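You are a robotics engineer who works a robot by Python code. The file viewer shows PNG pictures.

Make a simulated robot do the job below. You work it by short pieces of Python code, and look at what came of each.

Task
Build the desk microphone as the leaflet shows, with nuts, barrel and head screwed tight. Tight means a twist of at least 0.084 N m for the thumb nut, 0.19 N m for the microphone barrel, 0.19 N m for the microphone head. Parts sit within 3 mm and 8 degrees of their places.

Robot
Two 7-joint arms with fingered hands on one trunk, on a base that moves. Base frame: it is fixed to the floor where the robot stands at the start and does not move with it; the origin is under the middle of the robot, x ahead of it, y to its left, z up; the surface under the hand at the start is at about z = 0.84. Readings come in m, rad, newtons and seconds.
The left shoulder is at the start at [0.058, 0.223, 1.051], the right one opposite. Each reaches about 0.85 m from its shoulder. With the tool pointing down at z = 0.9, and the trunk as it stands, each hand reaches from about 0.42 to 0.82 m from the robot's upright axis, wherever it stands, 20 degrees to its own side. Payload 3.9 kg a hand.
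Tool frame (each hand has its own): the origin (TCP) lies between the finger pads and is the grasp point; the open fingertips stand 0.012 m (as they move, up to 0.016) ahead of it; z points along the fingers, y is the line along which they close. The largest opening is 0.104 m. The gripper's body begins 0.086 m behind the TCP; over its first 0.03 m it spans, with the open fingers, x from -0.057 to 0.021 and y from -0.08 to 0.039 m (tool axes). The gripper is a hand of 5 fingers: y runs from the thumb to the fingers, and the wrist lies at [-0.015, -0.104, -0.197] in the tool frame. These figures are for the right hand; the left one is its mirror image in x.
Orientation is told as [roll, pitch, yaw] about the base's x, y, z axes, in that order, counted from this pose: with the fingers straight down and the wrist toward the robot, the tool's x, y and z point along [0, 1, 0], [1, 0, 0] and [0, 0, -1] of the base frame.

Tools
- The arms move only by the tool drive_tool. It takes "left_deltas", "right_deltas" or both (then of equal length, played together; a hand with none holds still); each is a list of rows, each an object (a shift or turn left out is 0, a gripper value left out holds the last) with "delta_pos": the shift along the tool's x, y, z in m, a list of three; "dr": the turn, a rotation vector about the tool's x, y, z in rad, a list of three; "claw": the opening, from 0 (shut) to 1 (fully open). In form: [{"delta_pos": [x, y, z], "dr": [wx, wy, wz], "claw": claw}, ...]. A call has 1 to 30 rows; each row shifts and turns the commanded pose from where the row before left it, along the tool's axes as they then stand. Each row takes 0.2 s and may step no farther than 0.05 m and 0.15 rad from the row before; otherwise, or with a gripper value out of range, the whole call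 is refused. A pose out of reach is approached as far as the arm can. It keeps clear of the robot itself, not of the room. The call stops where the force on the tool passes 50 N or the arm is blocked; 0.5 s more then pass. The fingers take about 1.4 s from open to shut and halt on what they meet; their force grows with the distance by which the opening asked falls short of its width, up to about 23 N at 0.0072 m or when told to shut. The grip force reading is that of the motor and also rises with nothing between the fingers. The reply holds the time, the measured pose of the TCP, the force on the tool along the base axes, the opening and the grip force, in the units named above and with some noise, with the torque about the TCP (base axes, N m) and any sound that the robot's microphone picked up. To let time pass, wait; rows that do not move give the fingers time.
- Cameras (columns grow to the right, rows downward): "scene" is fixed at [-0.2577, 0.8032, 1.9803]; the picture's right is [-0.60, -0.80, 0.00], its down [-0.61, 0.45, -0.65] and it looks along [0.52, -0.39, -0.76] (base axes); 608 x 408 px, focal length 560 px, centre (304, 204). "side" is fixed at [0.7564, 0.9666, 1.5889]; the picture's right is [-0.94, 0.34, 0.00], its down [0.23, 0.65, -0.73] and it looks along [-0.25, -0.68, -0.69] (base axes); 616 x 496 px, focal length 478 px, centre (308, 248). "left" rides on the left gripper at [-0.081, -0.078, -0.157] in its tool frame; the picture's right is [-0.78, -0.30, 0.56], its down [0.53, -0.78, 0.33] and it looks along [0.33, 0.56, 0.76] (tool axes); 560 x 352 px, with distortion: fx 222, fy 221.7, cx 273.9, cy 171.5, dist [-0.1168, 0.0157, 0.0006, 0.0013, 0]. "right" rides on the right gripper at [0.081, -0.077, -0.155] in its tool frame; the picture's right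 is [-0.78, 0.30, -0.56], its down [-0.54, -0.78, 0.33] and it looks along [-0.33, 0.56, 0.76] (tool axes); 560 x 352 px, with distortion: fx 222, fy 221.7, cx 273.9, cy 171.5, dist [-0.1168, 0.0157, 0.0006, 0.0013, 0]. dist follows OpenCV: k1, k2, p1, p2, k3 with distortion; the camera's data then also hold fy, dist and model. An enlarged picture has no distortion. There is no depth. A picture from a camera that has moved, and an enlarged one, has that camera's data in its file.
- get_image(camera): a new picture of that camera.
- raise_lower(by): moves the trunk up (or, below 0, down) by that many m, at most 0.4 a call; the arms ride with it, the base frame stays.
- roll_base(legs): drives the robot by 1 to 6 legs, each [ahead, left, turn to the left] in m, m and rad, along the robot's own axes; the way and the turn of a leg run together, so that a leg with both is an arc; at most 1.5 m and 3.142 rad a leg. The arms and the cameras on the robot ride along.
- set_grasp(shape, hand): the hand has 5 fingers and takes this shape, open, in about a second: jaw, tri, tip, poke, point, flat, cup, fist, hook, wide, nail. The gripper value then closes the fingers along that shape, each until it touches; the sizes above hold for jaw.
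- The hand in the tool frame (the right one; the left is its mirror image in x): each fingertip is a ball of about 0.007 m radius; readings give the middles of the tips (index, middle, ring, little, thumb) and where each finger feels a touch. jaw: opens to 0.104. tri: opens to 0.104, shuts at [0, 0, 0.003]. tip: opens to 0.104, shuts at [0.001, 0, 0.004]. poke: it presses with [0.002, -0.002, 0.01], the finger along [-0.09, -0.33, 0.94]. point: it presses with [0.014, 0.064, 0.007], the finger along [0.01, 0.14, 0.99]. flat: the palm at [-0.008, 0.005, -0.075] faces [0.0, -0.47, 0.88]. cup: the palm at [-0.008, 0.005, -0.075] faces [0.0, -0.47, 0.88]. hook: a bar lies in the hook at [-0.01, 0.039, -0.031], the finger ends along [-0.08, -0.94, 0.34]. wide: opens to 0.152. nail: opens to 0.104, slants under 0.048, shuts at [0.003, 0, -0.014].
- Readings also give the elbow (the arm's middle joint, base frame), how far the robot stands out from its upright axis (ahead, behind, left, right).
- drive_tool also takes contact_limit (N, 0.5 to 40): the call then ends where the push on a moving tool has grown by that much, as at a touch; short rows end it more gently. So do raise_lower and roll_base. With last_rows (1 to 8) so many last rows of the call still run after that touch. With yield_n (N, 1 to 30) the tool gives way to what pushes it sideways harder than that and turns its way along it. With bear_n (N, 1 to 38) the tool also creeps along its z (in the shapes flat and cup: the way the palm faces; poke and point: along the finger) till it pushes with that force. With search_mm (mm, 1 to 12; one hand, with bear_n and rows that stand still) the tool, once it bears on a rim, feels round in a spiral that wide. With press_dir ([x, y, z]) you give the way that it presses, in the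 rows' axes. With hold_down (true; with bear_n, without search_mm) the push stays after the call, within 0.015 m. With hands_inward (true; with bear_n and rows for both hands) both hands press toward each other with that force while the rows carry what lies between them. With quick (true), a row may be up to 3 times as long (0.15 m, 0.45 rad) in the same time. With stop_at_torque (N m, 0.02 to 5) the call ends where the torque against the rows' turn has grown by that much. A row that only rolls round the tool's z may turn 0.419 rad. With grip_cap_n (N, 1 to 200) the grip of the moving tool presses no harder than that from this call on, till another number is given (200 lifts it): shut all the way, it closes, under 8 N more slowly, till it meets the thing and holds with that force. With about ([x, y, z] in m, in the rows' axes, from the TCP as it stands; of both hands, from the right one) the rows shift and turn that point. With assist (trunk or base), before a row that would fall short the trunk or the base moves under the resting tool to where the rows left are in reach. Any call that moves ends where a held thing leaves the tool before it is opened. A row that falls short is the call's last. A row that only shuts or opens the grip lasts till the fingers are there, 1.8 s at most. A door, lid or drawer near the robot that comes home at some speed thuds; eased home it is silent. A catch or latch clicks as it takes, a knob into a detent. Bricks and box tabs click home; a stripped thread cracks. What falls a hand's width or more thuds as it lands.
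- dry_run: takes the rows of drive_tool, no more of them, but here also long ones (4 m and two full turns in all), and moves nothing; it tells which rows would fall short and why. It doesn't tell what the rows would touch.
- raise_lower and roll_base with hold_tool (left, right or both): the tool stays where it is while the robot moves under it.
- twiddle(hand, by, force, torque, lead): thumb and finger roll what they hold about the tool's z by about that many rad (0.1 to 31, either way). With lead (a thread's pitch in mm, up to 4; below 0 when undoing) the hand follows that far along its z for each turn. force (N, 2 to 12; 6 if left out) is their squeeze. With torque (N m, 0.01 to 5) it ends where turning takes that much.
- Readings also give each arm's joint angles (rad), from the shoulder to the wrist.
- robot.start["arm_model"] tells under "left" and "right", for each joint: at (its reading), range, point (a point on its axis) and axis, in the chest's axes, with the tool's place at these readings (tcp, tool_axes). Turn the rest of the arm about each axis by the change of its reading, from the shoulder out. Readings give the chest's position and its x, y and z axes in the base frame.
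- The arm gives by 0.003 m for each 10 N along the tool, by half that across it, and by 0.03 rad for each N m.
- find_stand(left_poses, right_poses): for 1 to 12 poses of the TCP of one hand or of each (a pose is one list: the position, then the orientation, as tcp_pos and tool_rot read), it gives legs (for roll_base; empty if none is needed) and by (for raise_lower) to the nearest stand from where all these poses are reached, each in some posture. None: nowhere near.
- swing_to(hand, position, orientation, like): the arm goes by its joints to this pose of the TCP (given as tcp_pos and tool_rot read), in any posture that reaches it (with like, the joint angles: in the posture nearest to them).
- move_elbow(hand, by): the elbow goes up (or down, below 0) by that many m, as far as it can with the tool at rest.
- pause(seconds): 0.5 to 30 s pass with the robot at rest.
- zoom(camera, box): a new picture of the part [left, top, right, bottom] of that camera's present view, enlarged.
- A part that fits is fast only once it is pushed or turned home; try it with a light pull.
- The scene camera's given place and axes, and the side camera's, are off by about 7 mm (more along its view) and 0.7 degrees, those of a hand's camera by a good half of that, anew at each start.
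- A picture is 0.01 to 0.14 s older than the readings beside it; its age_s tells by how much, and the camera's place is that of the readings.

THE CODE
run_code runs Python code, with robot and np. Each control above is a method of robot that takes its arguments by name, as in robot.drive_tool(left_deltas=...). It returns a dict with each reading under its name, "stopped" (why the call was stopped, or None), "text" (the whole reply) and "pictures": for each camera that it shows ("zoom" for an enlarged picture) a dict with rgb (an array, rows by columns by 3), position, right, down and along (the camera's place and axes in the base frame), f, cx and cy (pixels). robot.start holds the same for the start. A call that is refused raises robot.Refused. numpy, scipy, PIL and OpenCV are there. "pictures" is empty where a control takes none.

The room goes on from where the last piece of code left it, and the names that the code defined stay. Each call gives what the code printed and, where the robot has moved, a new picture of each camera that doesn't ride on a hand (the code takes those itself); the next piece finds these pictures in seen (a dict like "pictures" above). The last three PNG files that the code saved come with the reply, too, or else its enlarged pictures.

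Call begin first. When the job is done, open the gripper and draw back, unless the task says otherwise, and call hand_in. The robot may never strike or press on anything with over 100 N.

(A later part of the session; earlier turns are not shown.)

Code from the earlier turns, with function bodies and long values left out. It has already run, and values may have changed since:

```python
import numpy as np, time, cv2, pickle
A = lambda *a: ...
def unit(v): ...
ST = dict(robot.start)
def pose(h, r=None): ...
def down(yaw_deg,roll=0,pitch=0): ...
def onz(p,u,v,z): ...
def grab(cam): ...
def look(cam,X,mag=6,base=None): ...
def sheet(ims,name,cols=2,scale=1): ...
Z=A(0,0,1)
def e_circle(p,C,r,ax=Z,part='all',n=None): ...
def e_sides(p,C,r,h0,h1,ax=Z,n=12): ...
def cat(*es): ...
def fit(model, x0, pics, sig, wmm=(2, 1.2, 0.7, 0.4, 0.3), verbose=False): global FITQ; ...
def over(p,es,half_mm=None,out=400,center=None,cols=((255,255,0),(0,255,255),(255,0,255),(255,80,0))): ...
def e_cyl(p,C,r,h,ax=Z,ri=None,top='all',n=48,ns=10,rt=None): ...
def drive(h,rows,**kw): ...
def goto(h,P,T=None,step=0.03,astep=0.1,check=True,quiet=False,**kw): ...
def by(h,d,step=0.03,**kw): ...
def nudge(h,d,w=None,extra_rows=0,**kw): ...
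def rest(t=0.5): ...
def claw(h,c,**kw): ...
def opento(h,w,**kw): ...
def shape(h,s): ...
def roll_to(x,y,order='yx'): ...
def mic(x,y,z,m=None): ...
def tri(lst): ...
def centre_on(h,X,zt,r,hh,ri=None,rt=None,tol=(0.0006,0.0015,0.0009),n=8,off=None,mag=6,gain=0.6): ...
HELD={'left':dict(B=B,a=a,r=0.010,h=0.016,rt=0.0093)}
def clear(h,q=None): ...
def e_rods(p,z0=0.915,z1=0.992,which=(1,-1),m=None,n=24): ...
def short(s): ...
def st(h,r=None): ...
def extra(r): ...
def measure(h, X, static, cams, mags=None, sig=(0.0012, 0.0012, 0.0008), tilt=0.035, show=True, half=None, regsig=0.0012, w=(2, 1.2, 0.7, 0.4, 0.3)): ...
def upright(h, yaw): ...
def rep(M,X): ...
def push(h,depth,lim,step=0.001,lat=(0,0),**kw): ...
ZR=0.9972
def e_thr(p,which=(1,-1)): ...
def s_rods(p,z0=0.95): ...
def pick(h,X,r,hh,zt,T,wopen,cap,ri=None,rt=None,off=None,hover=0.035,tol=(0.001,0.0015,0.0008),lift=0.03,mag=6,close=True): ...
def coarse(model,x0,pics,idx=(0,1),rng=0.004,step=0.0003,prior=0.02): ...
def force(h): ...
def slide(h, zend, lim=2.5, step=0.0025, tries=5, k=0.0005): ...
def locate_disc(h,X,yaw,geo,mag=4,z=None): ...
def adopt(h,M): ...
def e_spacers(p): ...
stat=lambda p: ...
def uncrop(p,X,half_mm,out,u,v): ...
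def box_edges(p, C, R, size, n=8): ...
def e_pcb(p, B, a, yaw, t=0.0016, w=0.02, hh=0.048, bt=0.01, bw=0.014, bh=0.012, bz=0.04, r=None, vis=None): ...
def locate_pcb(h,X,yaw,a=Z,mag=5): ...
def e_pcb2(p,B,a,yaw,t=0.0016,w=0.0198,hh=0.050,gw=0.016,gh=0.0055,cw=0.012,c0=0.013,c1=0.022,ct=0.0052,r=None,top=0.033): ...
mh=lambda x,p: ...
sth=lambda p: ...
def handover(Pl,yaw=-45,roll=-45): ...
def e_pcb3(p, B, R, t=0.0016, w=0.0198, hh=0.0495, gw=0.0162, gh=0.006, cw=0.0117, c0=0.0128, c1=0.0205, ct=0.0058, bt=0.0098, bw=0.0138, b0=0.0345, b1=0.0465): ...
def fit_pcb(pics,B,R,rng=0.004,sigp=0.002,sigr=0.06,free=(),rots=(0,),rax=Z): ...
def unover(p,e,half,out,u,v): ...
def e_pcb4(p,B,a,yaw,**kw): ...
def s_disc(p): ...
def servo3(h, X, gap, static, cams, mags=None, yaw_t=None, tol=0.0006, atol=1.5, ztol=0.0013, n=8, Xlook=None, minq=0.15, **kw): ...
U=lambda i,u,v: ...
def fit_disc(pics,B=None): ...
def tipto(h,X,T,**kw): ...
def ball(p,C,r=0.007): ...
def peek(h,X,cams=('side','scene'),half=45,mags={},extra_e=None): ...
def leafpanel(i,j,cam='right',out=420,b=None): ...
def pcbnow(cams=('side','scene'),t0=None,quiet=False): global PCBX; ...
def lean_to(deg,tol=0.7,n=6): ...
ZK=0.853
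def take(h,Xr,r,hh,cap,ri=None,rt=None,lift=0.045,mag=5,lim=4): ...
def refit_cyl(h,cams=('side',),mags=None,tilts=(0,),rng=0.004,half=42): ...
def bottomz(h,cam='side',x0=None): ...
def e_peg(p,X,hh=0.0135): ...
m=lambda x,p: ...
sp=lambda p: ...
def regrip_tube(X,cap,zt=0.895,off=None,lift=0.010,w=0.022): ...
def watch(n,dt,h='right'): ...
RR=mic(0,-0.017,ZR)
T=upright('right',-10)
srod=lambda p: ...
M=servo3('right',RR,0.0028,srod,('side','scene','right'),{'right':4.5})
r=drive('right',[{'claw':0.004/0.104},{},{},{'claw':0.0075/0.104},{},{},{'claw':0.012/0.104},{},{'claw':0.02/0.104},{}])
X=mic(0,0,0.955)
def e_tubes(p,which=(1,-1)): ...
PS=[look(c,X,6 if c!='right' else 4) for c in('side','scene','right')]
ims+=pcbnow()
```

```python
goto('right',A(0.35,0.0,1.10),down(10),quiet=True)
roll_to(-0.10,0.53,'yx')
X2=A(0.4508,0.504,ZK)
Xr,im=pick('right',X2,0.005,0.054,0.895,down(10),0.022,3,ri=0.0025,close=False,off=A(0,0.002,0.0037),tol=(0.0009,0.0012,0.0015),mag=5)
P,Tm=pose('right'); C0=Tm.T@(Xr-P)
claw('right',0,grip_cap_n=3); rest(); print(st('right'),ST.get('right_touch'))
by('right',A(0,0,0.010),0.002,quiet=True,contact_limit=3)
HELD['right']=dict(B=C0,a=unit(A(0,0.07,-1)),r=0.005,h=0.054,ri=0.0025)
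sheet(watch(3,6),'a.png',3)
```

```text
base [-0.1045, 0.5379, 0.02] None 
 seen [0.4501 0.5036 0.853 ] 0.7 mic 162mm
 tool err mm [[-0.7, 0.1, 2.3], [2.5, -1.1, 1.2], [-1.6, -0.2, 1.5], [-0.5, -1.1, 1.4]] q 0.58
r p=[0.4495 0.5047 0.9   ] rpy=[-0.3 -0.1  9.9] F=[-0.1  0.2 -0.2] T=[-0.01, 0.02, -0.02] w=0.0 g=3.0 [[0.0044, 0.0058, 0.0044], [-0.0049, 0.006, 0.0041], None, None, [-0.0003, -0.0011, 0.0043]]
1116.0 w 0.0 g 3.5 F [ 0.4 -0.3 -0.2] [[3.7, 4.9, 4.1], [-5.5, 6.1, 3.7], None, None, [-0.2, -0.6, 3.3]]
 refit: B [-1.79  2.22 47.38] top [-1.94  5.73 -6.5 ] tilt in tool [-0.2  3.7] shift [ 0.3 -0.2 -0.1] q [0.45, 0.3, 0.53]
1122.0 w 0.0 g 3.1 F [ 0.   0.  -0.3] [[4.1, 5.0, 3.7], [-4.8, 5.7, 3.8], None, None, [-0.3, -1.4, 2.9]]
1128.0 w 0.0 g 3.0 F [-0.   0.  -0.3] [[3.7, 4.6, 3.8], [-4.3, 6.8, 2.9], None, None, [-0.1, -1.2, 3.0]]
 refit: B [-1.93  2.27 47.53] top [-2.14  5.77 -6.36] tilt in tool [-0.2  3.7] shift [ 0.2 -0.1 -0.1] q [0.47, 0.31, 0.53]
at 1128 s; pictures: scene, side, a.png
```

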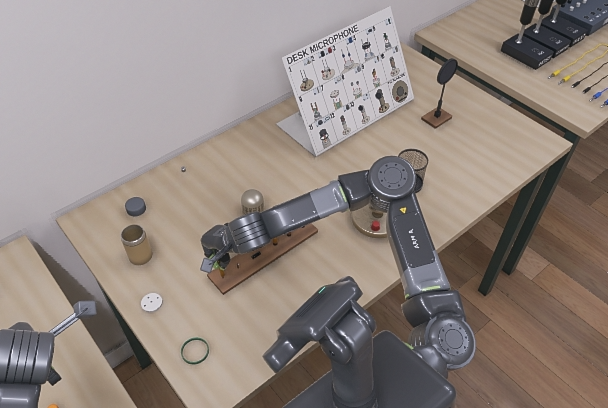

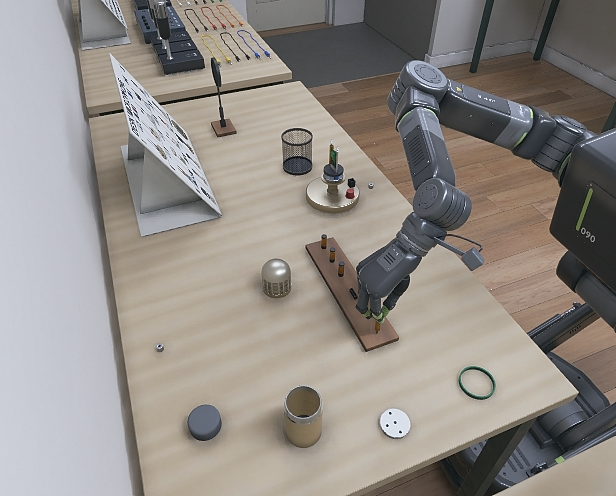

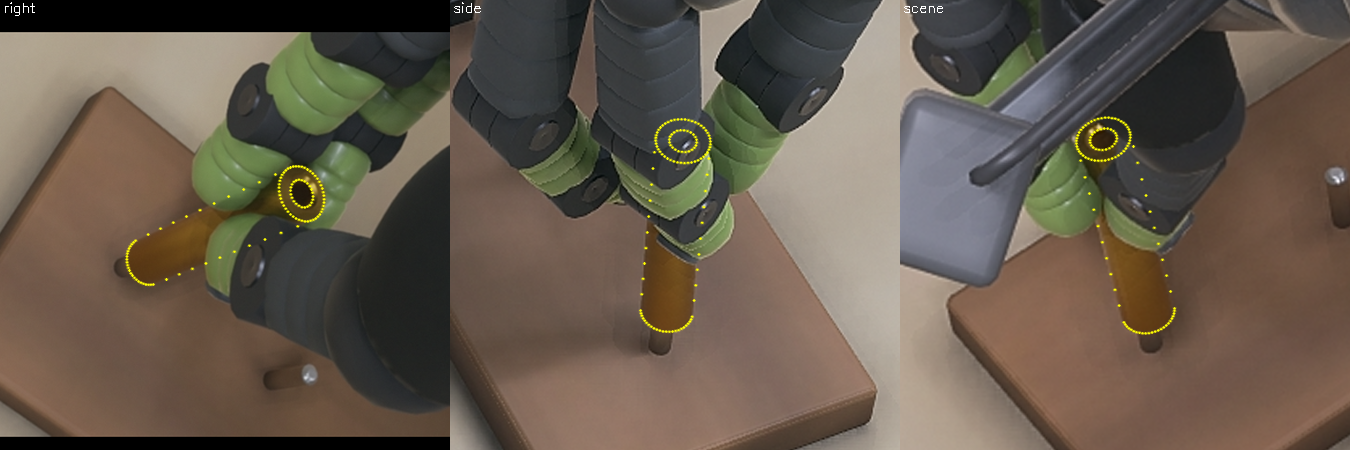

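```python
push('right',0.010,1.5,step=0.002)
regrip_tube(Xr,3,off=A(0,-0.0005,0.0037))
HELD['right']['a']=unit(A(0,0.07,-1))
sheet(watch(3,5),'a.png',3); print(np.array(ST['right_fingertips'])[[0,1,4]])
```

```text
r p=[0.448  0.5052 0.9006] rpy=[-0.4 -0.2  9.7] F=[-0. -0. -0.] T=[-0.02, -0.02, 0.04] w=0.0 g=3.0 | None 
 tool err mm [[-0.0, 1.1, 0.5], [0.9, -3.3, -1.0], [1.3, 0.3, 1.3], [-0.2, 1.1, -1.0], [-1.5, 0.3, 0.7], [-0.9, 1.4, 0.5], [2.7, -2.1, -1.2], [-1.0, 0.7, -0.5]] q 0.68
r p=[0.4506 0.5051 0.8983] rpy=[ 0.4 -0.1  9.8] F=[ 0.2 -0.6  0.3] T=[0.01, -0.02, 0.02] w=0.0 g=2.7 [[0.0033, 0.0013, 0.0011], [-0.0048, 0.0046, 0.004], None, None, [-0.001, -0.0042, 0.0026]]
1144.0 w 0.0 g 2.5 F [ 0.4 -0.7 -0.3] [[3.4, 2.8, 0.3], [-5.0, 3.9, 4.8], None, None, [-1.1, -2.9, 3.2]]
 refit: B [-0.93 -0.68 45.85] top [ 1.87  4.9  -7.79] tilt in tool [3.  5.9] shift [ 0.4 -0.9 -0.1] q [0.23, 0.33, 0.41]
1149.0 w 0.0 g 2.6 F [ 0.2 -0.5 -0.2] [[2.7, 2.5, -0.1], [-4.9, 3.7, 4.8], None, None, [-0.2, -2.4, 4.2]]
1154.0 w 0.0 g 2.9 F [ 0.2 -0.5 -0.2] [[3.6, 2.8, -0.6], [-5.6, 3.7, 4.3], None, None, [-0.9, -2.5, 4.1]]
 refit: B [-1.   -0.57 46.1 ] top [ 2.01  5.08 -7.52] tilt in tool [3.2 6. ] shift [ 0.2 -0.9  0.1] q [0.23, 0.34, 0.39]
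[[ 0.0085  0.0022  0.0035]
 [-0.0091  0.0065  0.0052]
 [ 0.     -0.0082  0.0036]]
at 1154 s; pictures: scene, side, a.png
```

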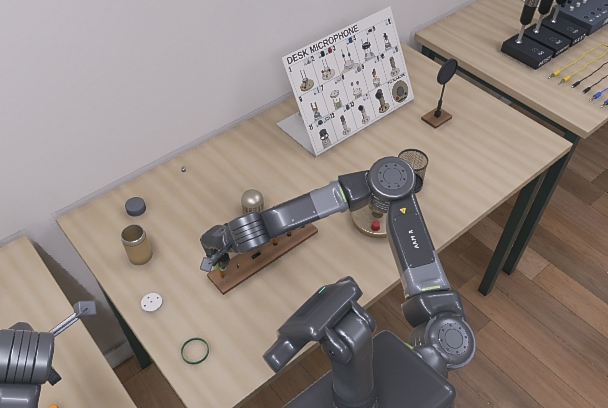

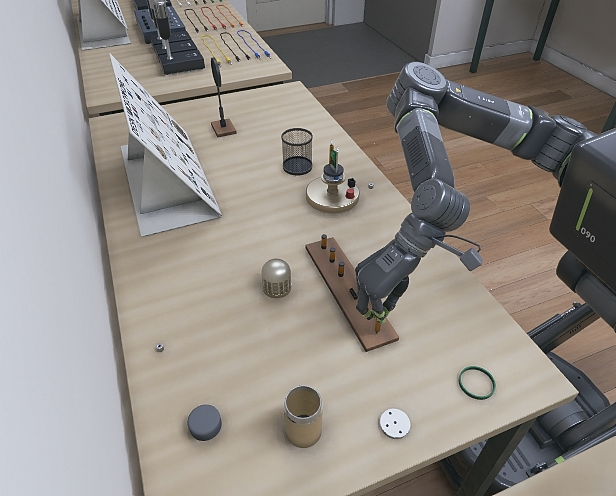

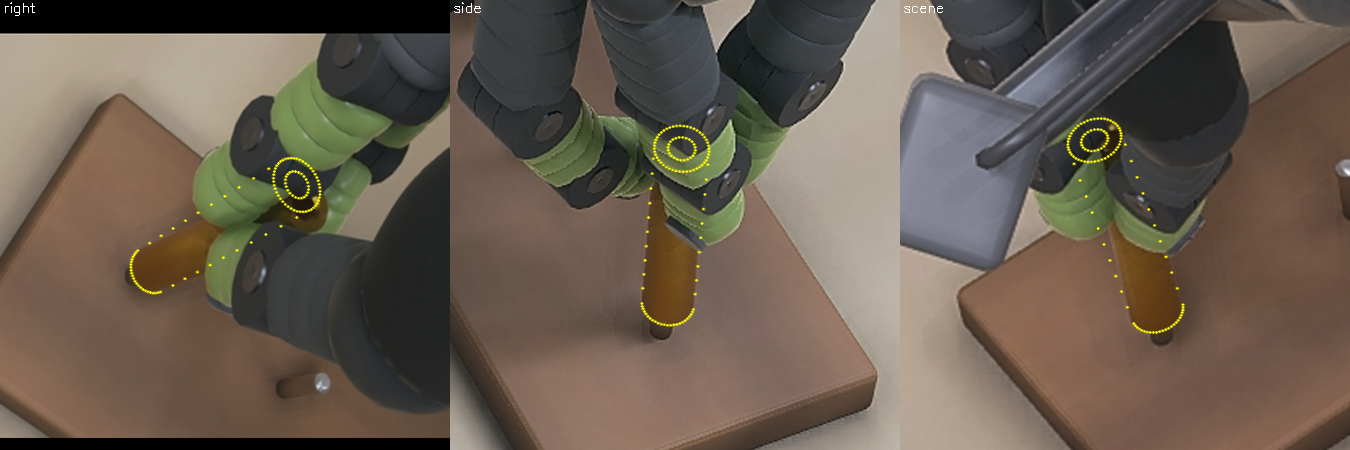

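```python
push('right',0.010,1.5,step=0.002)
def regrip_tube(X,cap,zt=0.895,off=None,lift=0.010,w=0.022,tol=(0.0005,0.0012,0.002)):
    opento('right',w); goto('right',A(X[0],X[1],zt+0.0005)-down(10)@off,down(10),step=0.003,quiet=True)
    Xr,im=centre_on('right',A(*X),zt,0.005,0.054,0.0025,tol=tol,off=off,mag=5,n=12,gain=0.45)
    P,Tm=pose('right'); C0=Tm.T@(Xr-P); print('C0',C0*1000)
    claw('right',0,grip_cap_n=cap); rest(); print(st('right'),ST.get('right_touch'))
    by('right',A(0,0,lift),0.002,quiet=True,contact_limit=3)
    HELD['right']=dict(B=C0,a=unit(A(0,0.07,-1)),r=0.005,h=0.054,ri=0.0025)
regrip_tube(Xr,3,off=A(0.0006,0.0015,0.0037))
sheet(watch(3,5),'a.png',3); print(np.array(ST['right_fingertips'])[[0,1,4]])
```

```text
r p=[0.4512 0.5062 0.8995] rpy=[ 0.4 -0.1  9.8] F=[-0.9 -0.5 -1. ] T=[-0.05, 0.0, -0.01] w=0.0 g=2.9 | stopped in row 5 (right hand): touch 
 tool err mm [[-0.9, 1.5, 1.7], [0.1, -1.2, 0.6]] q 0.67
C0 [ 0.8667  0.2632 46.2979]
r p=[0.4511 0.5024 0.8992] rpy=[-0.2 -0.1 10.1] F=[ 0.  -0.1  0.1] T=[-0.02, 0.0, 0.0] w=0.0008 g=3.3 [[0.0055, 0.0045, 0.0036], [-0.0026, 0.0035, 0.0035], None, None, [-0.0002, -0.0033, 0.0032]]
1164.0 w 0.0 g 2.8 F [-0.   0.2 -0.2] [[5.4, 3.7, 4.3], [-3.3, 2.7, 3.7], None, None, [-0.2, -3.9, 2.7]]
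 refit: B [ 1.71  0.27 47.18] top [ 1.86  3.45 -6.73] tilt in tool [0.2 3.4] shift [ 0.6 -0.8  0.6] q [0.3, 0.43, 0.39]
1169.0 w 0.0 g 3.2 F [ 0.1  0.1 -0.3] [[5.1, 3.6, 4.5], [-2.7, 2.7, 4.7], None, None, [0.5, -3.7, 3.2]]
1174.0 w 0.0 g 3.3 F [ 0.   0.1 -0.2] [[5.0, 4.3, 3.5], [-2.4, 3.1, 3.7], None, None, [0.4, -3.8, 2.6]]
 refit: B [ 1.61  0.52 47.42] top [ 2.36  1.18 -6.57] tilt in tool [0.8 0.7] shift [ 0.5 -0.7  0.9] q [0.46, 0.4, 0.56]
[[ 0.0093  0.0068  0.004 ]
 [-0.0084  0.0057  0.0043]
 [-0.0002 -0.0099  0.0031]]
at 1174 s; pictures: scene, side, a.png
```

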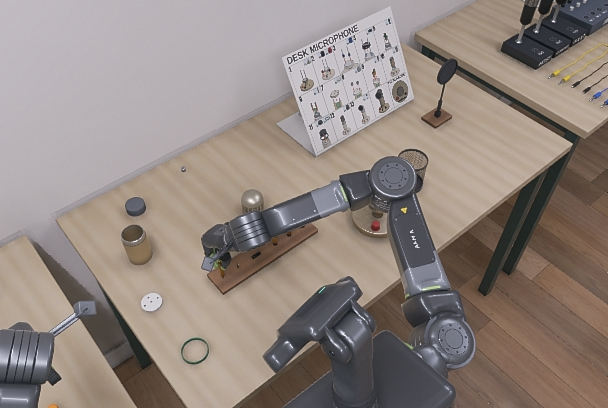

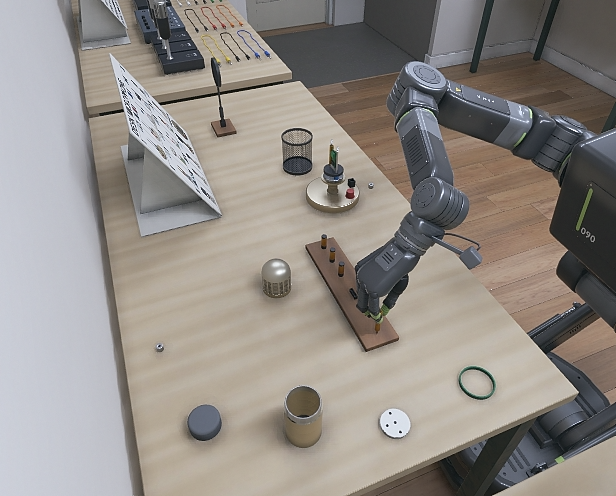

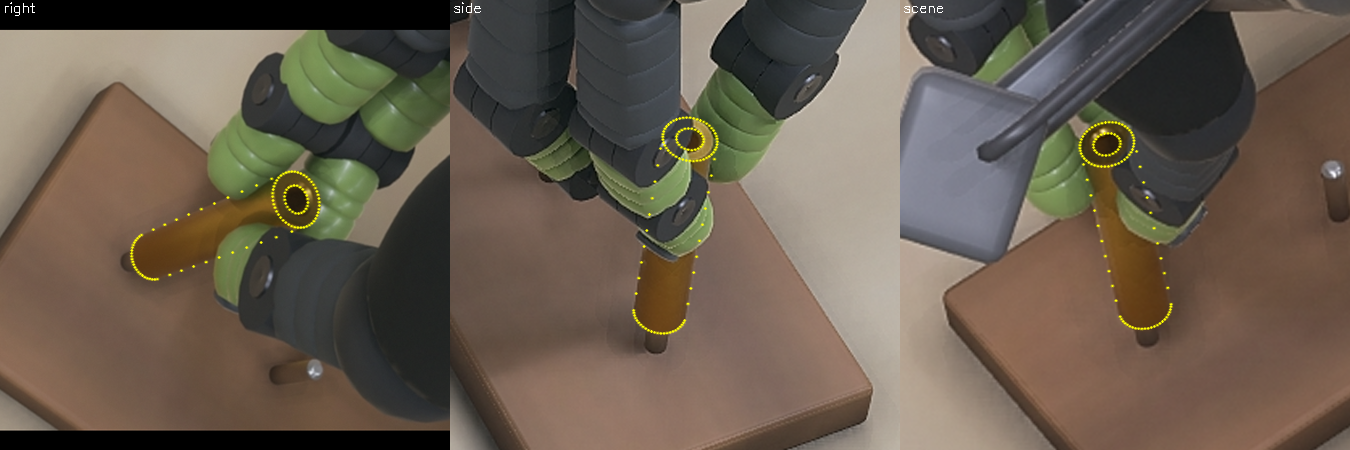

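```python
by('right',A(0,0,0.03),0.004,quiet=True)
goto('right',A(0.42,0.49,1.075),upright('right',5),step=0.02,quiet=True); rest(); print(st('right'),ST.get('right_touch'))
roll_to(-0.155,0.085,'xy'); print(st('right'),ST.get('right_touch'),clear('right'))
RL=mic(0,0.017,ZR); T=upright('right',5)
goto('right',RL+A(0,0,0.018)-T@HELD['right']['B'],T,step=0.012,quiet=True); rest()
ims=refit_cyl('right',('side','scene'),rng=0.002)
T=upright('right',5); goto('right',RL+A(0,0,0.006)-T@HELD['right']['B'],T,step=0.004,quiet=True)
srod=lambda p: cat(e_rods(p,0.95,0.993,which=(1,),n=18),e_rods(p,0.983,0.994,which=(-1,),n=8),e_thr(p))
M=measure('right',RL,srod,('side','scene','right'),{'right':4.5}); rep(M,RL); adopt('right',M)
M=servo3('right',RL,0.0028,srod,('side','scene','right'),{'right':4.5})
sheet(ims+M['ims'],'a.png',3)
```

```text
r p=[0.4187 0.4907 1.0745] rpy=[ 0.4 -0.5  5.4] F=[-0.1 -0.1 -0.4] T=[0.02, 0.03, 0.02] w=0.0 g=3.4 [[0.0054, 0.004, 0.0046], [-0.0029, 0.0029, 0.0039], None, None, [-0.0002, -0.0038, 0.0029]]
base [-0.1564, 0.0956, 0.009] None 
r p=[0.365  0.0441 1.0753] rpy=[ 0.7 -0.7  5. ] F=[-0.1 -0.4 -0.3] T=[0.03, -0.02, -0.04] w=0.0 g=2.7 [[0.0051, 0.0039, 0.0035], [-0.0035, 0.0035, 0.0037], None, None, [-0.0001, -0.0037, 0.003]] mic 232mm
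 refit: B [ 0.09  1.27 47.21] top [ 1.6   2.37 -6.75] tilt in tool [1.6 1.2] shift [-0.  -0.2  0.5] q [0.53, 0.45, 0.56]
 off mm [0.08 0.58 5.15] tilt [-0.   0.1] q [0.49, 0.57, 0.53] regq [0.74, 0.81, 0.87] reg [[-0.1, -0.3, 0.4], [0.1, -0.1, -0.1], [0.3, 0.9, -0.9]]
 servo True [[0.1, 0.3, 1.9], [-0.7, 0.3, 0.6], [-0.2, 0.1, 0.2]]
 off mm [-0.21  0.09  2.98] tilt [ 0.1 -0. ] q [0.5, 0.56, 0.54] regq [0.71, 0.79, 0.77] reg [[-0.0, -0.3, 0.3], [0.1, -0.1, -0.1], [0.1, 0.3, -0.4]]
at 1190 s; pictures: scene, side, a.png
```

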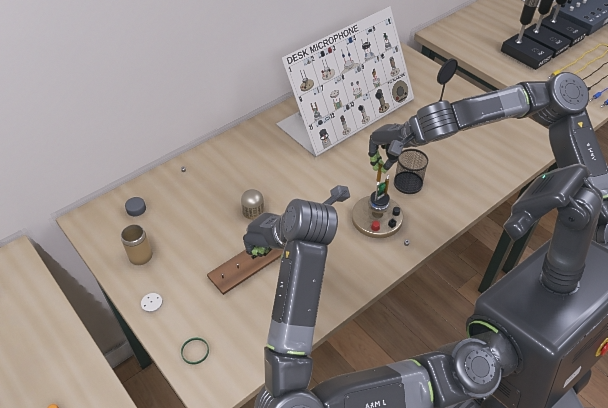

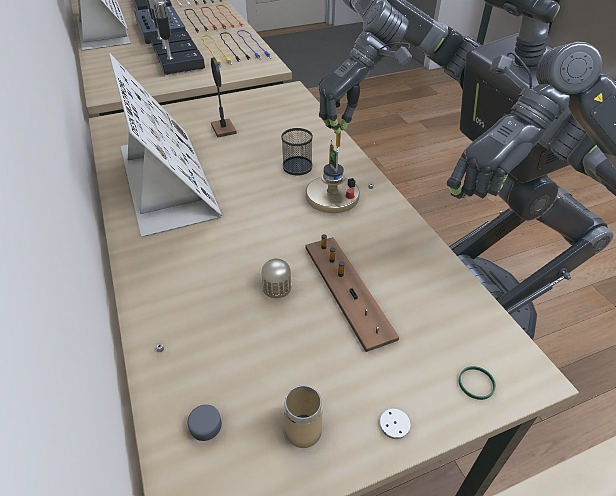

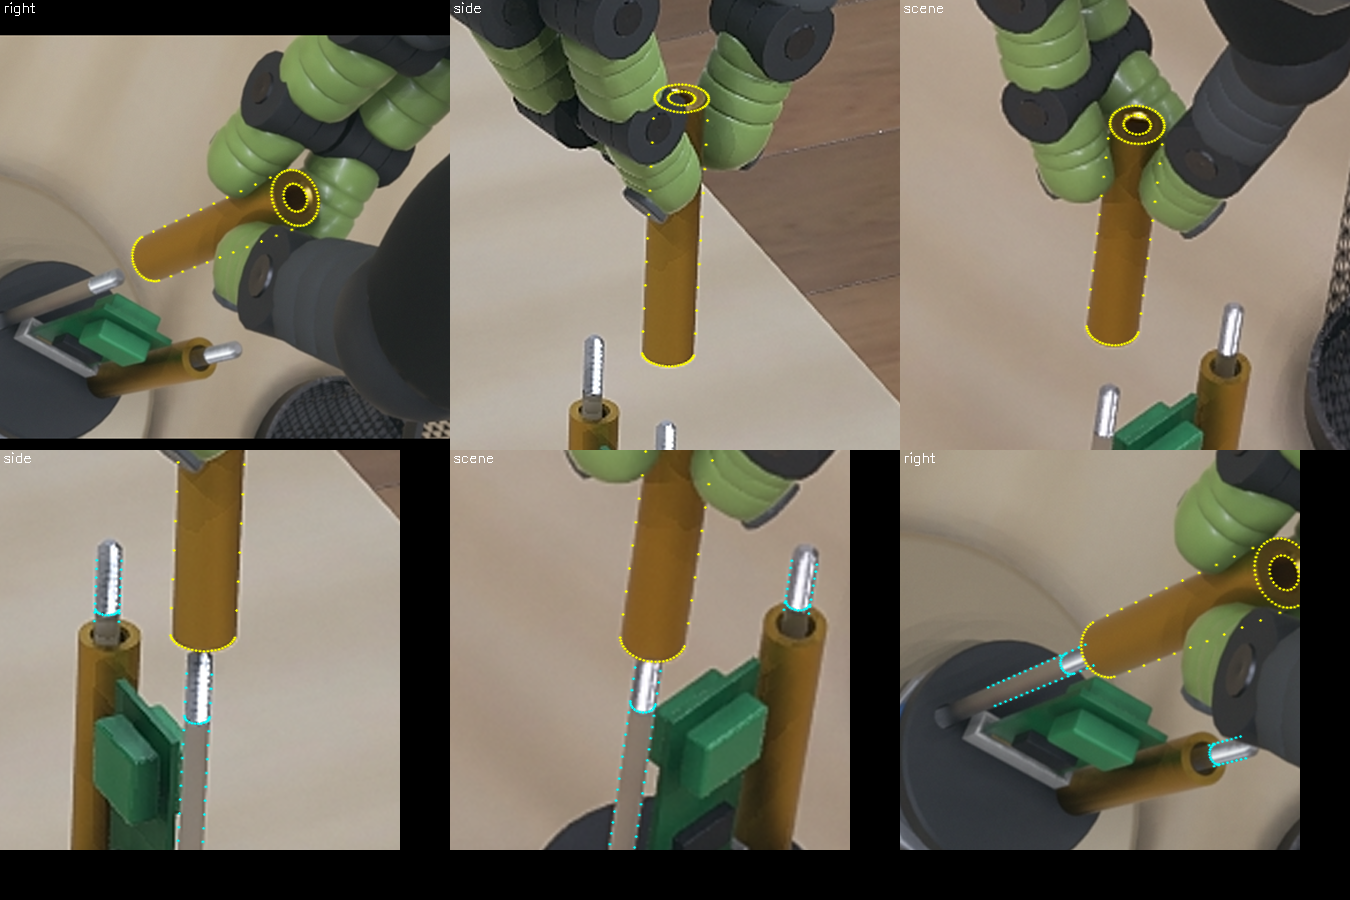

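```python
adopt('right',M); z0=pose('right')[0][2]; zb0=M['B'][2]
s=push('right',0.012,1.2,step=0.0015)
if not s: s=slide('right',z0-(zb0-0.9415),lim=1.5,step=0.003)
print('bottom z',zb0-(z0-pose('right')[0][2]))
sheet(peek('right',mic(0,0.01,0.965),('side','scene','right'),half=45,mags={'right':4}),'a.png',3)
```

```text
r p=[0.3662 0.0919 1.0355] rpy=[ 1.7 -1.1  5. ] F=[ 0.3 -0.2 -0.1] T=[-0.04, 0.04, 0.01] w=0.0 g=2.7 | None 
r p=[0.3659 0.0916 0.9903] rpy=[ 1.7 -1.1  5. ] F=[-0.  -0.2 -0.4] T=[-0.01, 0.02, -0.02] w=0.0 g=2.7 | None 
bottom z 0.9423836386112376
at 1197 s; pictures: scene, side, a.png
```

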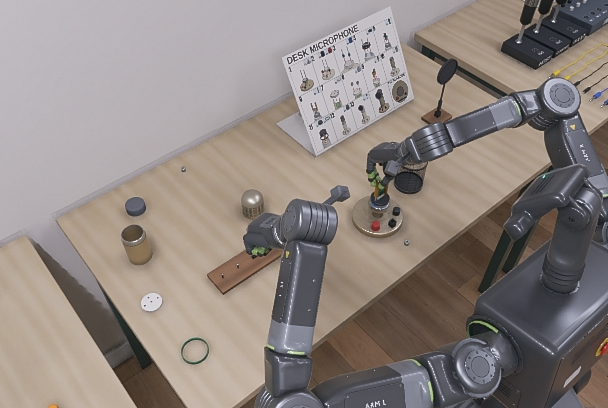

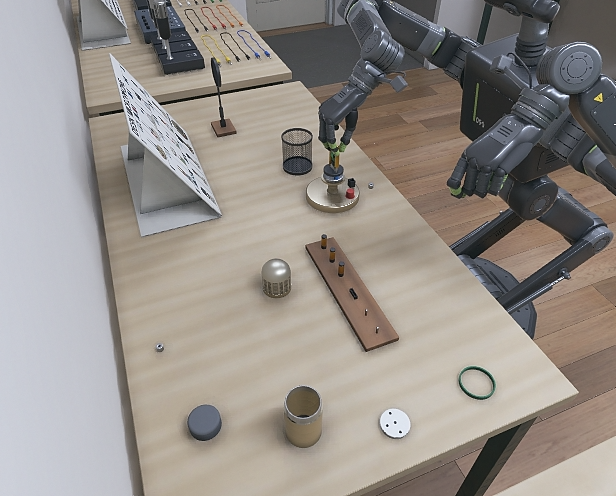

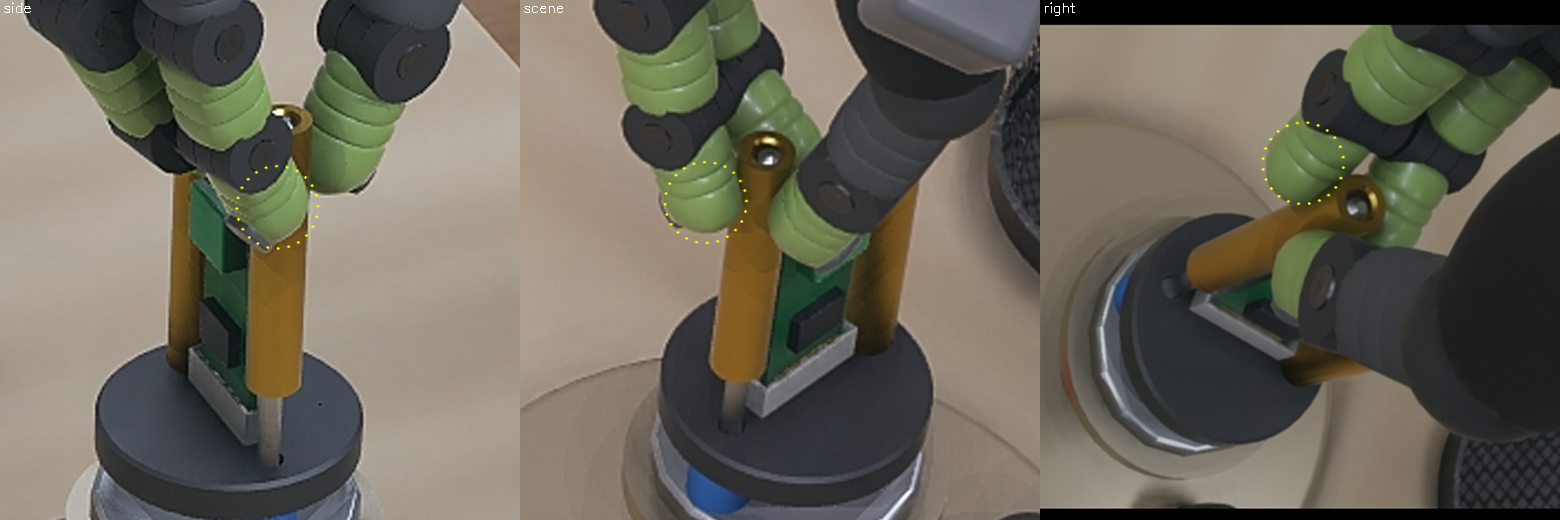

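```python
nudge('right',A(0,0.0014,-0.002)); rest(); print(st('right'))
if force('right')[1]>-0.6: nudge('right',A(0,0.0008,0)); rest(); print(st('right'))
r=drive('right',[{'claw':0.004/0.104},{},{},{'claw':0.0075/0.104},{},{},{'claw':0.012/0.104},{},{'claw':0.02/0.104},{}]); print(short(r['stopped']),extra(r)); rest()
opento('right',0.02); by('right',A(0,0,0.05),0.006,quiet=True,contact_limit=3); rest()
X=mic(0,0,0.955)
PS=[look(c,X,6 if c!='right' else 4) for c in('side','scene','right')]
ims=[over(p,[e_tubes(p)],42,520,center=X) for p in PS]
ims+=pcbnow(); sheet(ims,'a.png',3)
```

```text
r p=[0.3647 0.092  0.9881] rpy=[ 1.7 -1.1  5. ] F=[ 0.3 -1.7 -0.2] T=[0.01, 0.02, 0.03] w=0.0 g=3.5
None 
 pcb bottom [ 0.2 -0.6  0.2] lean to +x -0.3 yaw 2.2 [0.49, 0.56]
at 1205 s; pictures: scene, side, a.png
```

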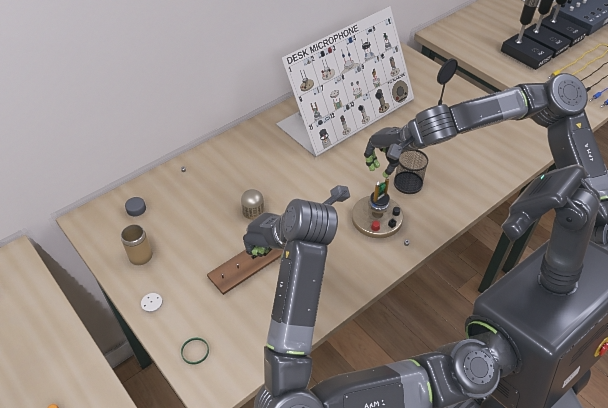

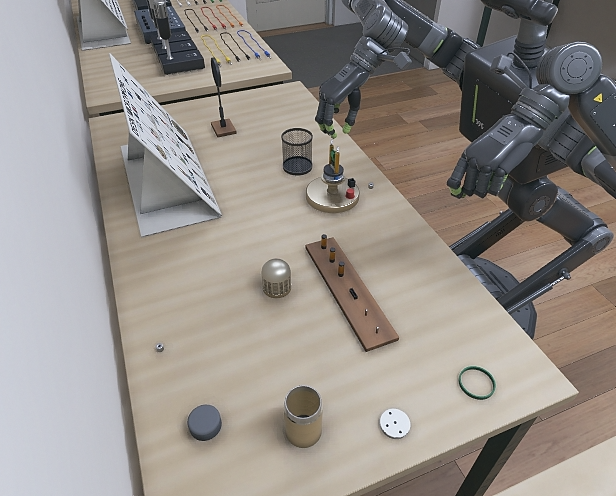

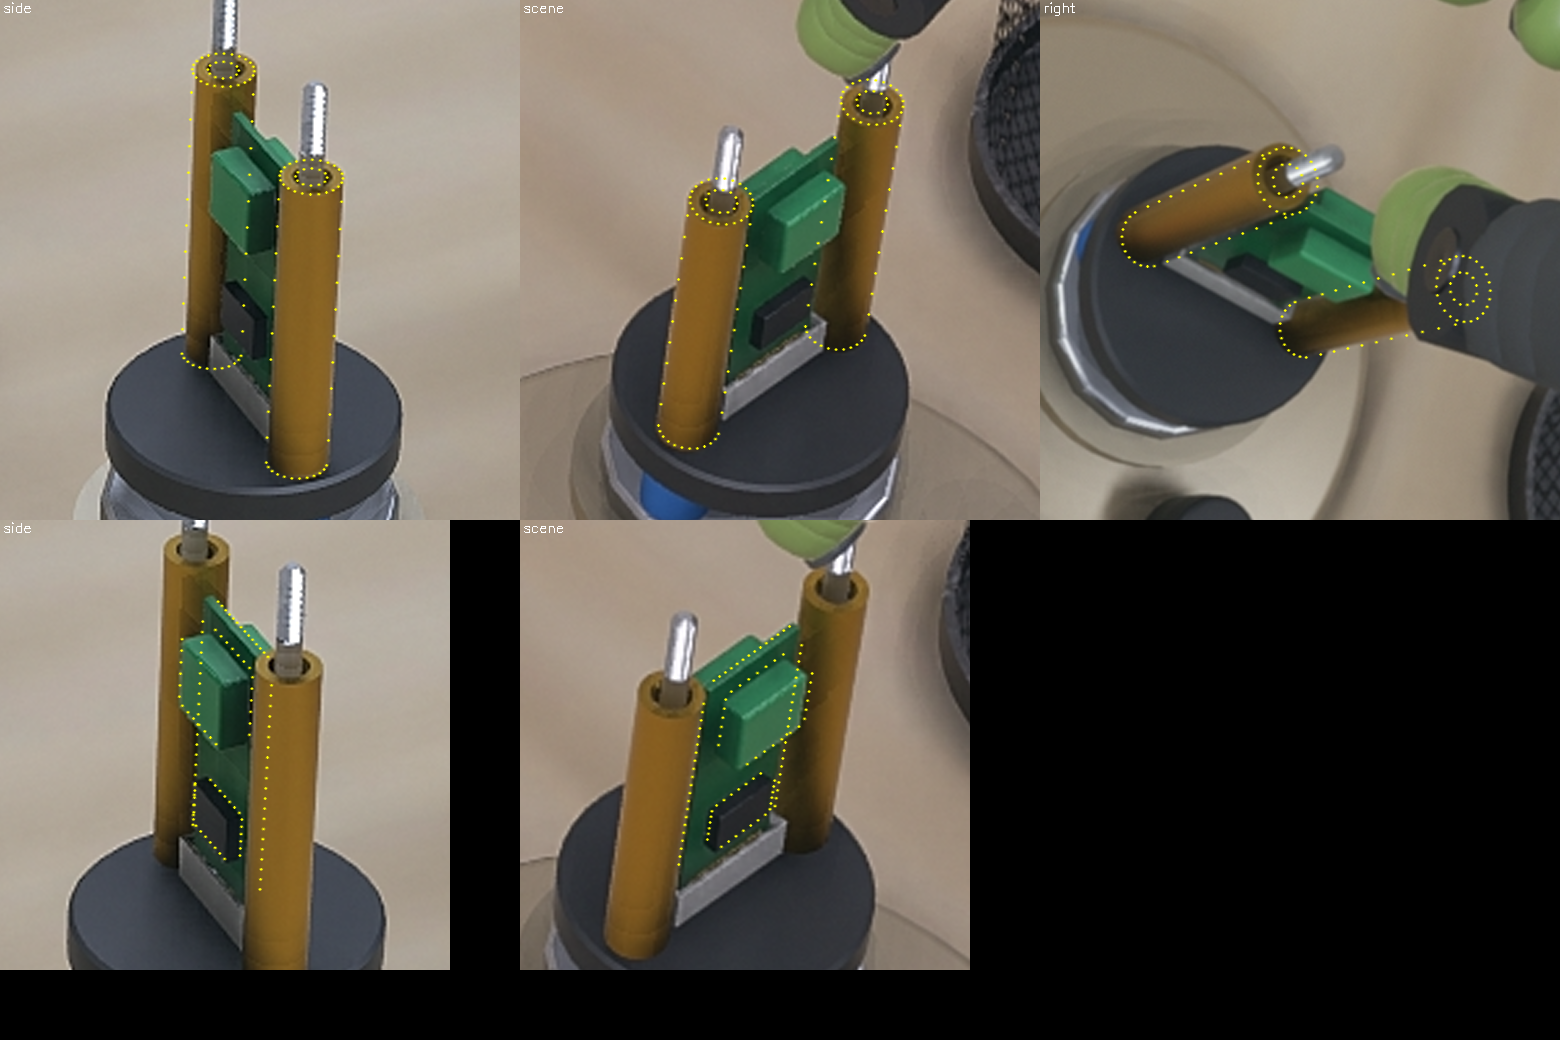

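```python
sc=grab('scene'); sd=grab('side')
print(onz(sc,22,236,0.84),onz(sc,128,405,0.84),onz(sc,52,405,0.84),onz(sd,579,392,0.84),onz(sd,616,452,0.84),onz(sd,545,495,0.84))
XP=A(0.497,0.67,0.846)
PS=[look('side',XP,6),look('scene',XP,6)]
sheet([over(p,[XP[None]],34,700,center=XP) for p in PS],'a.png',2)
import inspect
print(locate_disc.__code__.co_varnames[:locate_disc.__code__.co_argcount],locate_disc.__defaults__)
```

```text
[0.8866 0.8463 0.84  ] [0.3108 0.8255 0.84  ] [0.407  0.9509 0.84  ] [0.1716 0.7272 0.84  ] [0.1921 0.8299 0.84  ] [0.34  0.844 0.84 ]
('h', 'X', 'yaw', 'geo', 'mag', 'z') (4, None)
at 1205 s; pictures: a.png
```

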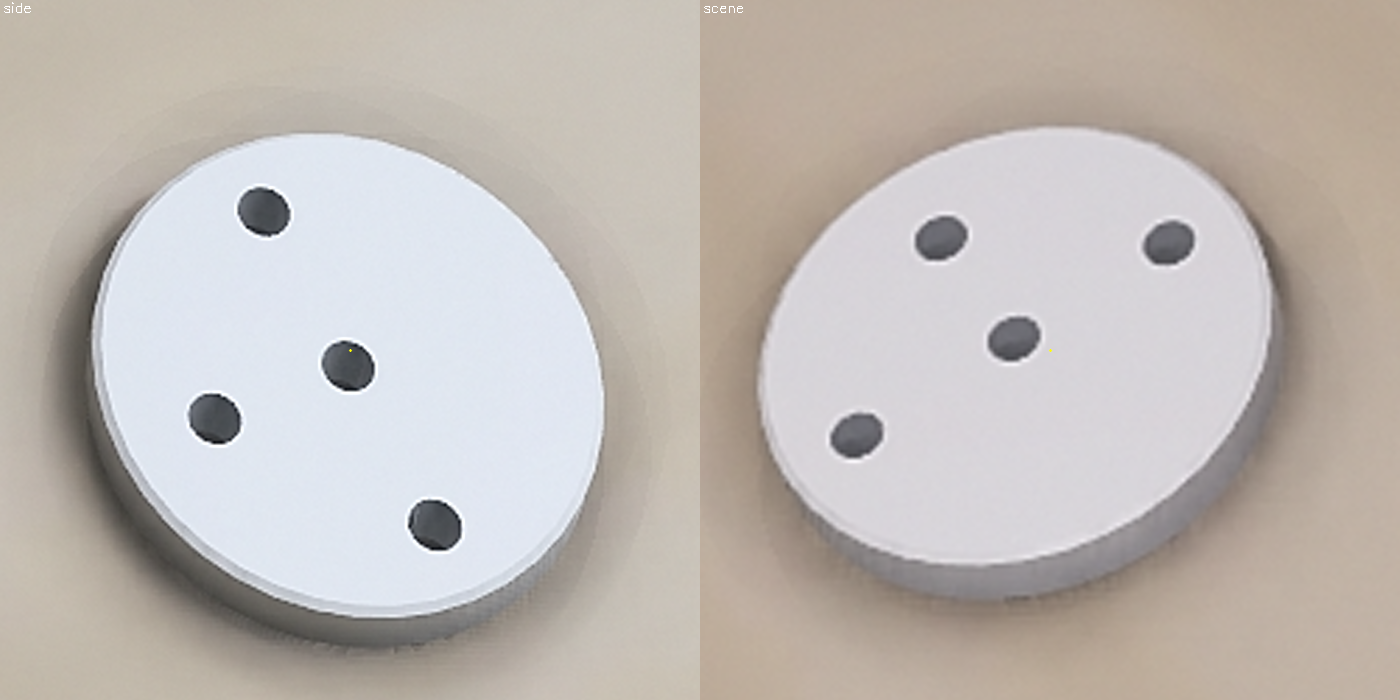

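```python
U=lambda i,u,v: uncrop(PS[i],XP,34,700,u,v)
hs=[tri([U(0,*a),U(1,b[0]-700,b[1])]) for a,b in[((264,211),(1169,242)),((435,525),(857,435)),((348,365),(1014,338)),((215,418),(941,238))]]
for x in hs: print(x)
def e_plate(p,B,a,yaw,r=0.024,hh=0.005,rh=0.0025,d=0.0135):
    # yaw: direction of the rod holes' line; the offset hole is at yaw-90 deg
    u=unit(np.cross(np.cross(a,A(np.cos(yaw),np.sin(yaw),0)),a)); w=np.cross(u,a); Tp=B+a*hh
    return cat(e_cyl(p,B,r,hh,a,n=72,ns=3),*[e_circle(p,Tp+c,rh,a,n=20) for c in(0.017*u,-0.017*u,0*u,d*w)])
c=hs[2][0]; dd=hs[1][0]-hs[0][0]; y0=np.arctan2(dd[1],dd[0])
m=lambda x,p: e_plate(p,A(x[0],x[1],x[2]),Z,x[3],r=x[4],hh=x[5],rh=x[6],d=x[7])
x=fit(m,A(c[0],c[1],c[2]-0.005,y0,0.024,0.005,0.0025,0.0135),PS,[0.001,0.001,0.001,0.02,0.001,0.001,0.0004,0.001],(1.2,0.7,0.4,0.3)); print(x,np.degrees(x[3]),FITQ)
PLX=x
sheet([over(p,m(x,p),34,600,center=XP) for p in PS],'a.png',2)
```

```text
(array([0.4992, 0.6554, 0.8485]), array([0., 0.]))
(array([0.4983, 0.6894, 0.8483]), array([0.1, 0.1]))
(array([0.4987, 0.6724, 0.8484]), array([0.1, 0.1]))
(array([0.5132, 0.6728, 0.8484]), array([0.1, 0.1]))
[0.4988 0.6724 0.8474 1.5951 0.0245 0.0007 0.0025 0.0145] 91.39172877588463 [0.87, 0.78]
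at 1205 s; pictures: a.png
```

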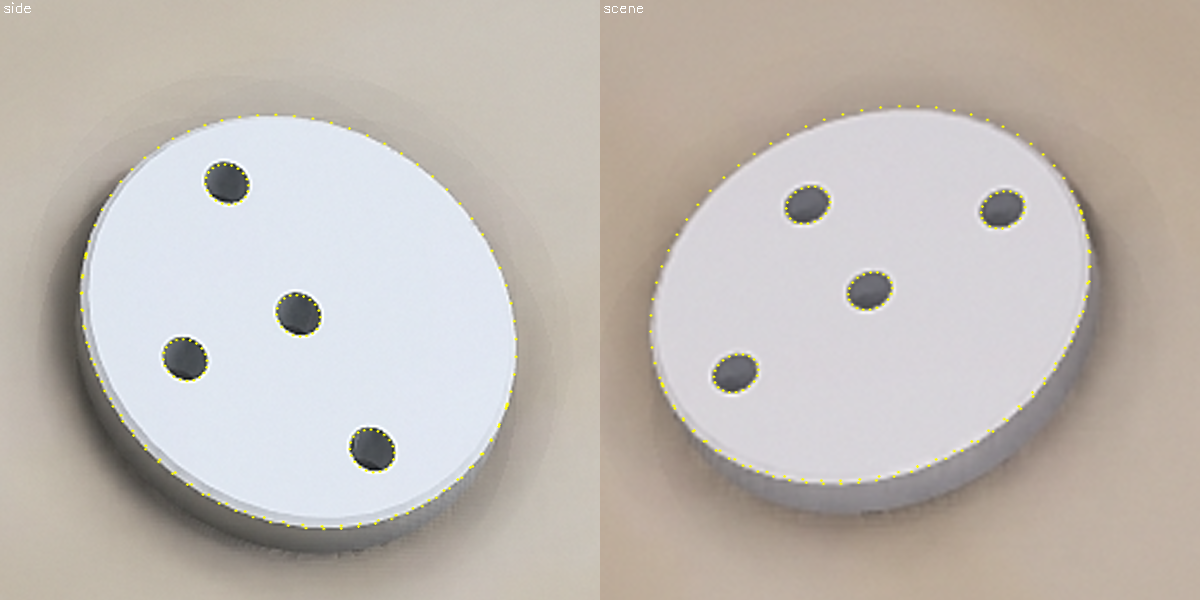

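```python
PLATE=dict(r=0.0243,hh=0.007,rh=0.0025,d=0.0145)
def e_plate(p,B,a,yaw,r=0.0243,hh=0.007,rh=0.0025,d=0.0145):
    u=unit(np.cross(np.cross(a,A(np.cos(yaw),np.sin(yaw),0)),a)); w=np.cross(u,a); Tp=B+a*hh
    return cat(e_circle(p,B+a*(hh-0.0005),r,a,'all',72),e_circle(p,B+a*0.0005,r,a,'near',60),e_sides(p,B,r,0.001,hh-0.001,a,3),*[e_circle(p,Tp+c,rh,a,n=20) for c in(0.017*u,-0.017*u,0*u,d*w)])
goto('right',A(0.35,0.0,1.10),down(10),quiet=True); shape('right','nail'); opento('right',0.056)
goto('left',A(0.20,0.42,1.14),down(10),quiet=True)
roll_to(-0.155,0.50,'yx')
sheet([grab('left'),grab('right')],'a.png',2,1.5)
```

```text
base [-0.1589, 0.5001, 0.01] None
at 1214 s; pictures: scene, side, a.png
```

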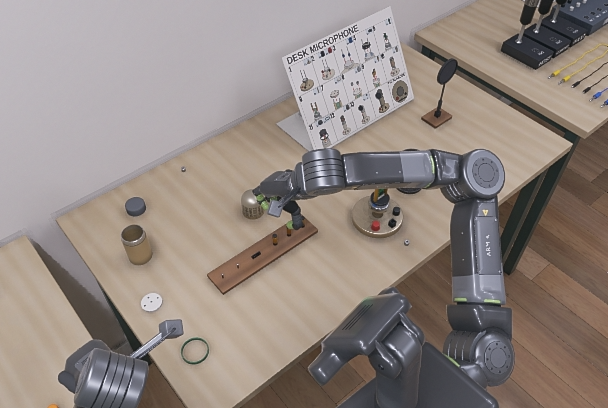

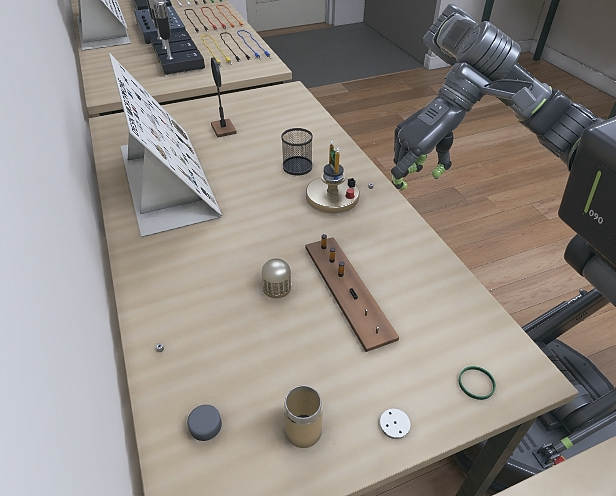

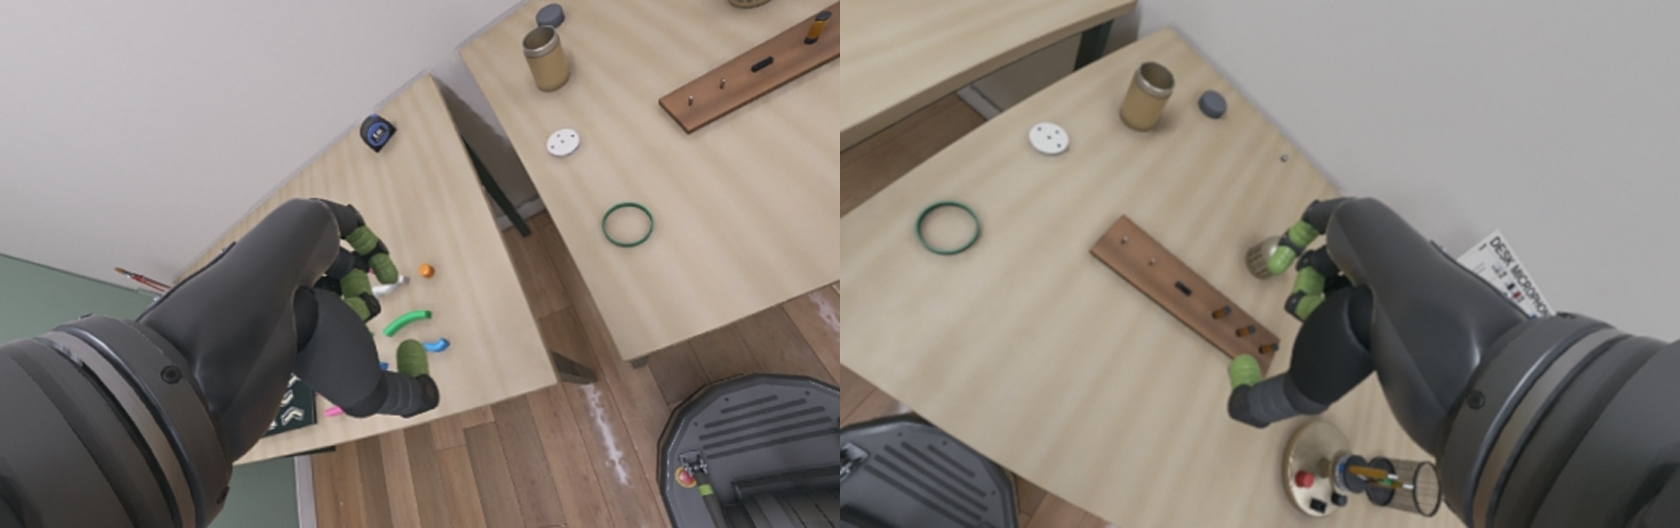

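```python
roll_to(-0.12,0.66,'yx'); print(ST['stands out'] if 'stands out' in ST else [k for k in ST if 'stand' in k])
def locate_plate(h,X,yaw,mag=4):
    p=look(h,X+Z*0.007,mag); m=lambda x,p: e_plate(p,A(x[0],x[1],X[2]),Z,x[2])
    x=coarse(m,A(X[0],X[1],yaw),[p],rng=0.004); x=fit(m,x,[p],[0.002,0.002,0.03],(1.5,1,0.6,0.4))
    return A(x[0],x[1],X[2]),x[2],over(p,m(x,p),45,450),FITQ[0]
XPL=A(0.4987,0.6724,0.8413); Tg=down(30); OFFN=A(0.001,0,-0.008)
goto('right',A(XPL[0],XPL[1],0.93),Tg,quiet=True); opento('right',0.056); rest(); print(clear('right'),np.array(ST['right_fingertips']))
goto('right',XPL+Z*0.016-Tg@OFFN,Tg,step=0.01,quiet=True,contact_limit=4); rest()
Xr,yw,im,q=locate_plate('right',XPL,1.595); P,T=pose('right'); print(Xr,np.degrees(yw),q,'in tool',T.T@(Xr-P))
sheet([im]+peek('right',XPL+Z*0.02,('side','scene'),half=55),'a.png',3)
```

```text
base [-0.1188, 0.6602, 0.005] None 
[0.572, 0.424, 0.597, 0.463]
rack 166mm [[-0.0008  0.0352 -0.0076]
 [-0.0086 -0.0037 -0.0477]
 [-0.0247 -0.0072 -0.0543]
 [-0.0366 -0.0087 -0.0617]
 [ 0.0002 -0.0363 -0.0083]]
[0.499  0.674  0.8413] 91.59024594812915 0.6 in tool [0.0033 0.0012 0.0079]
at 1225 s; pictures: scene, side, a.png
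```

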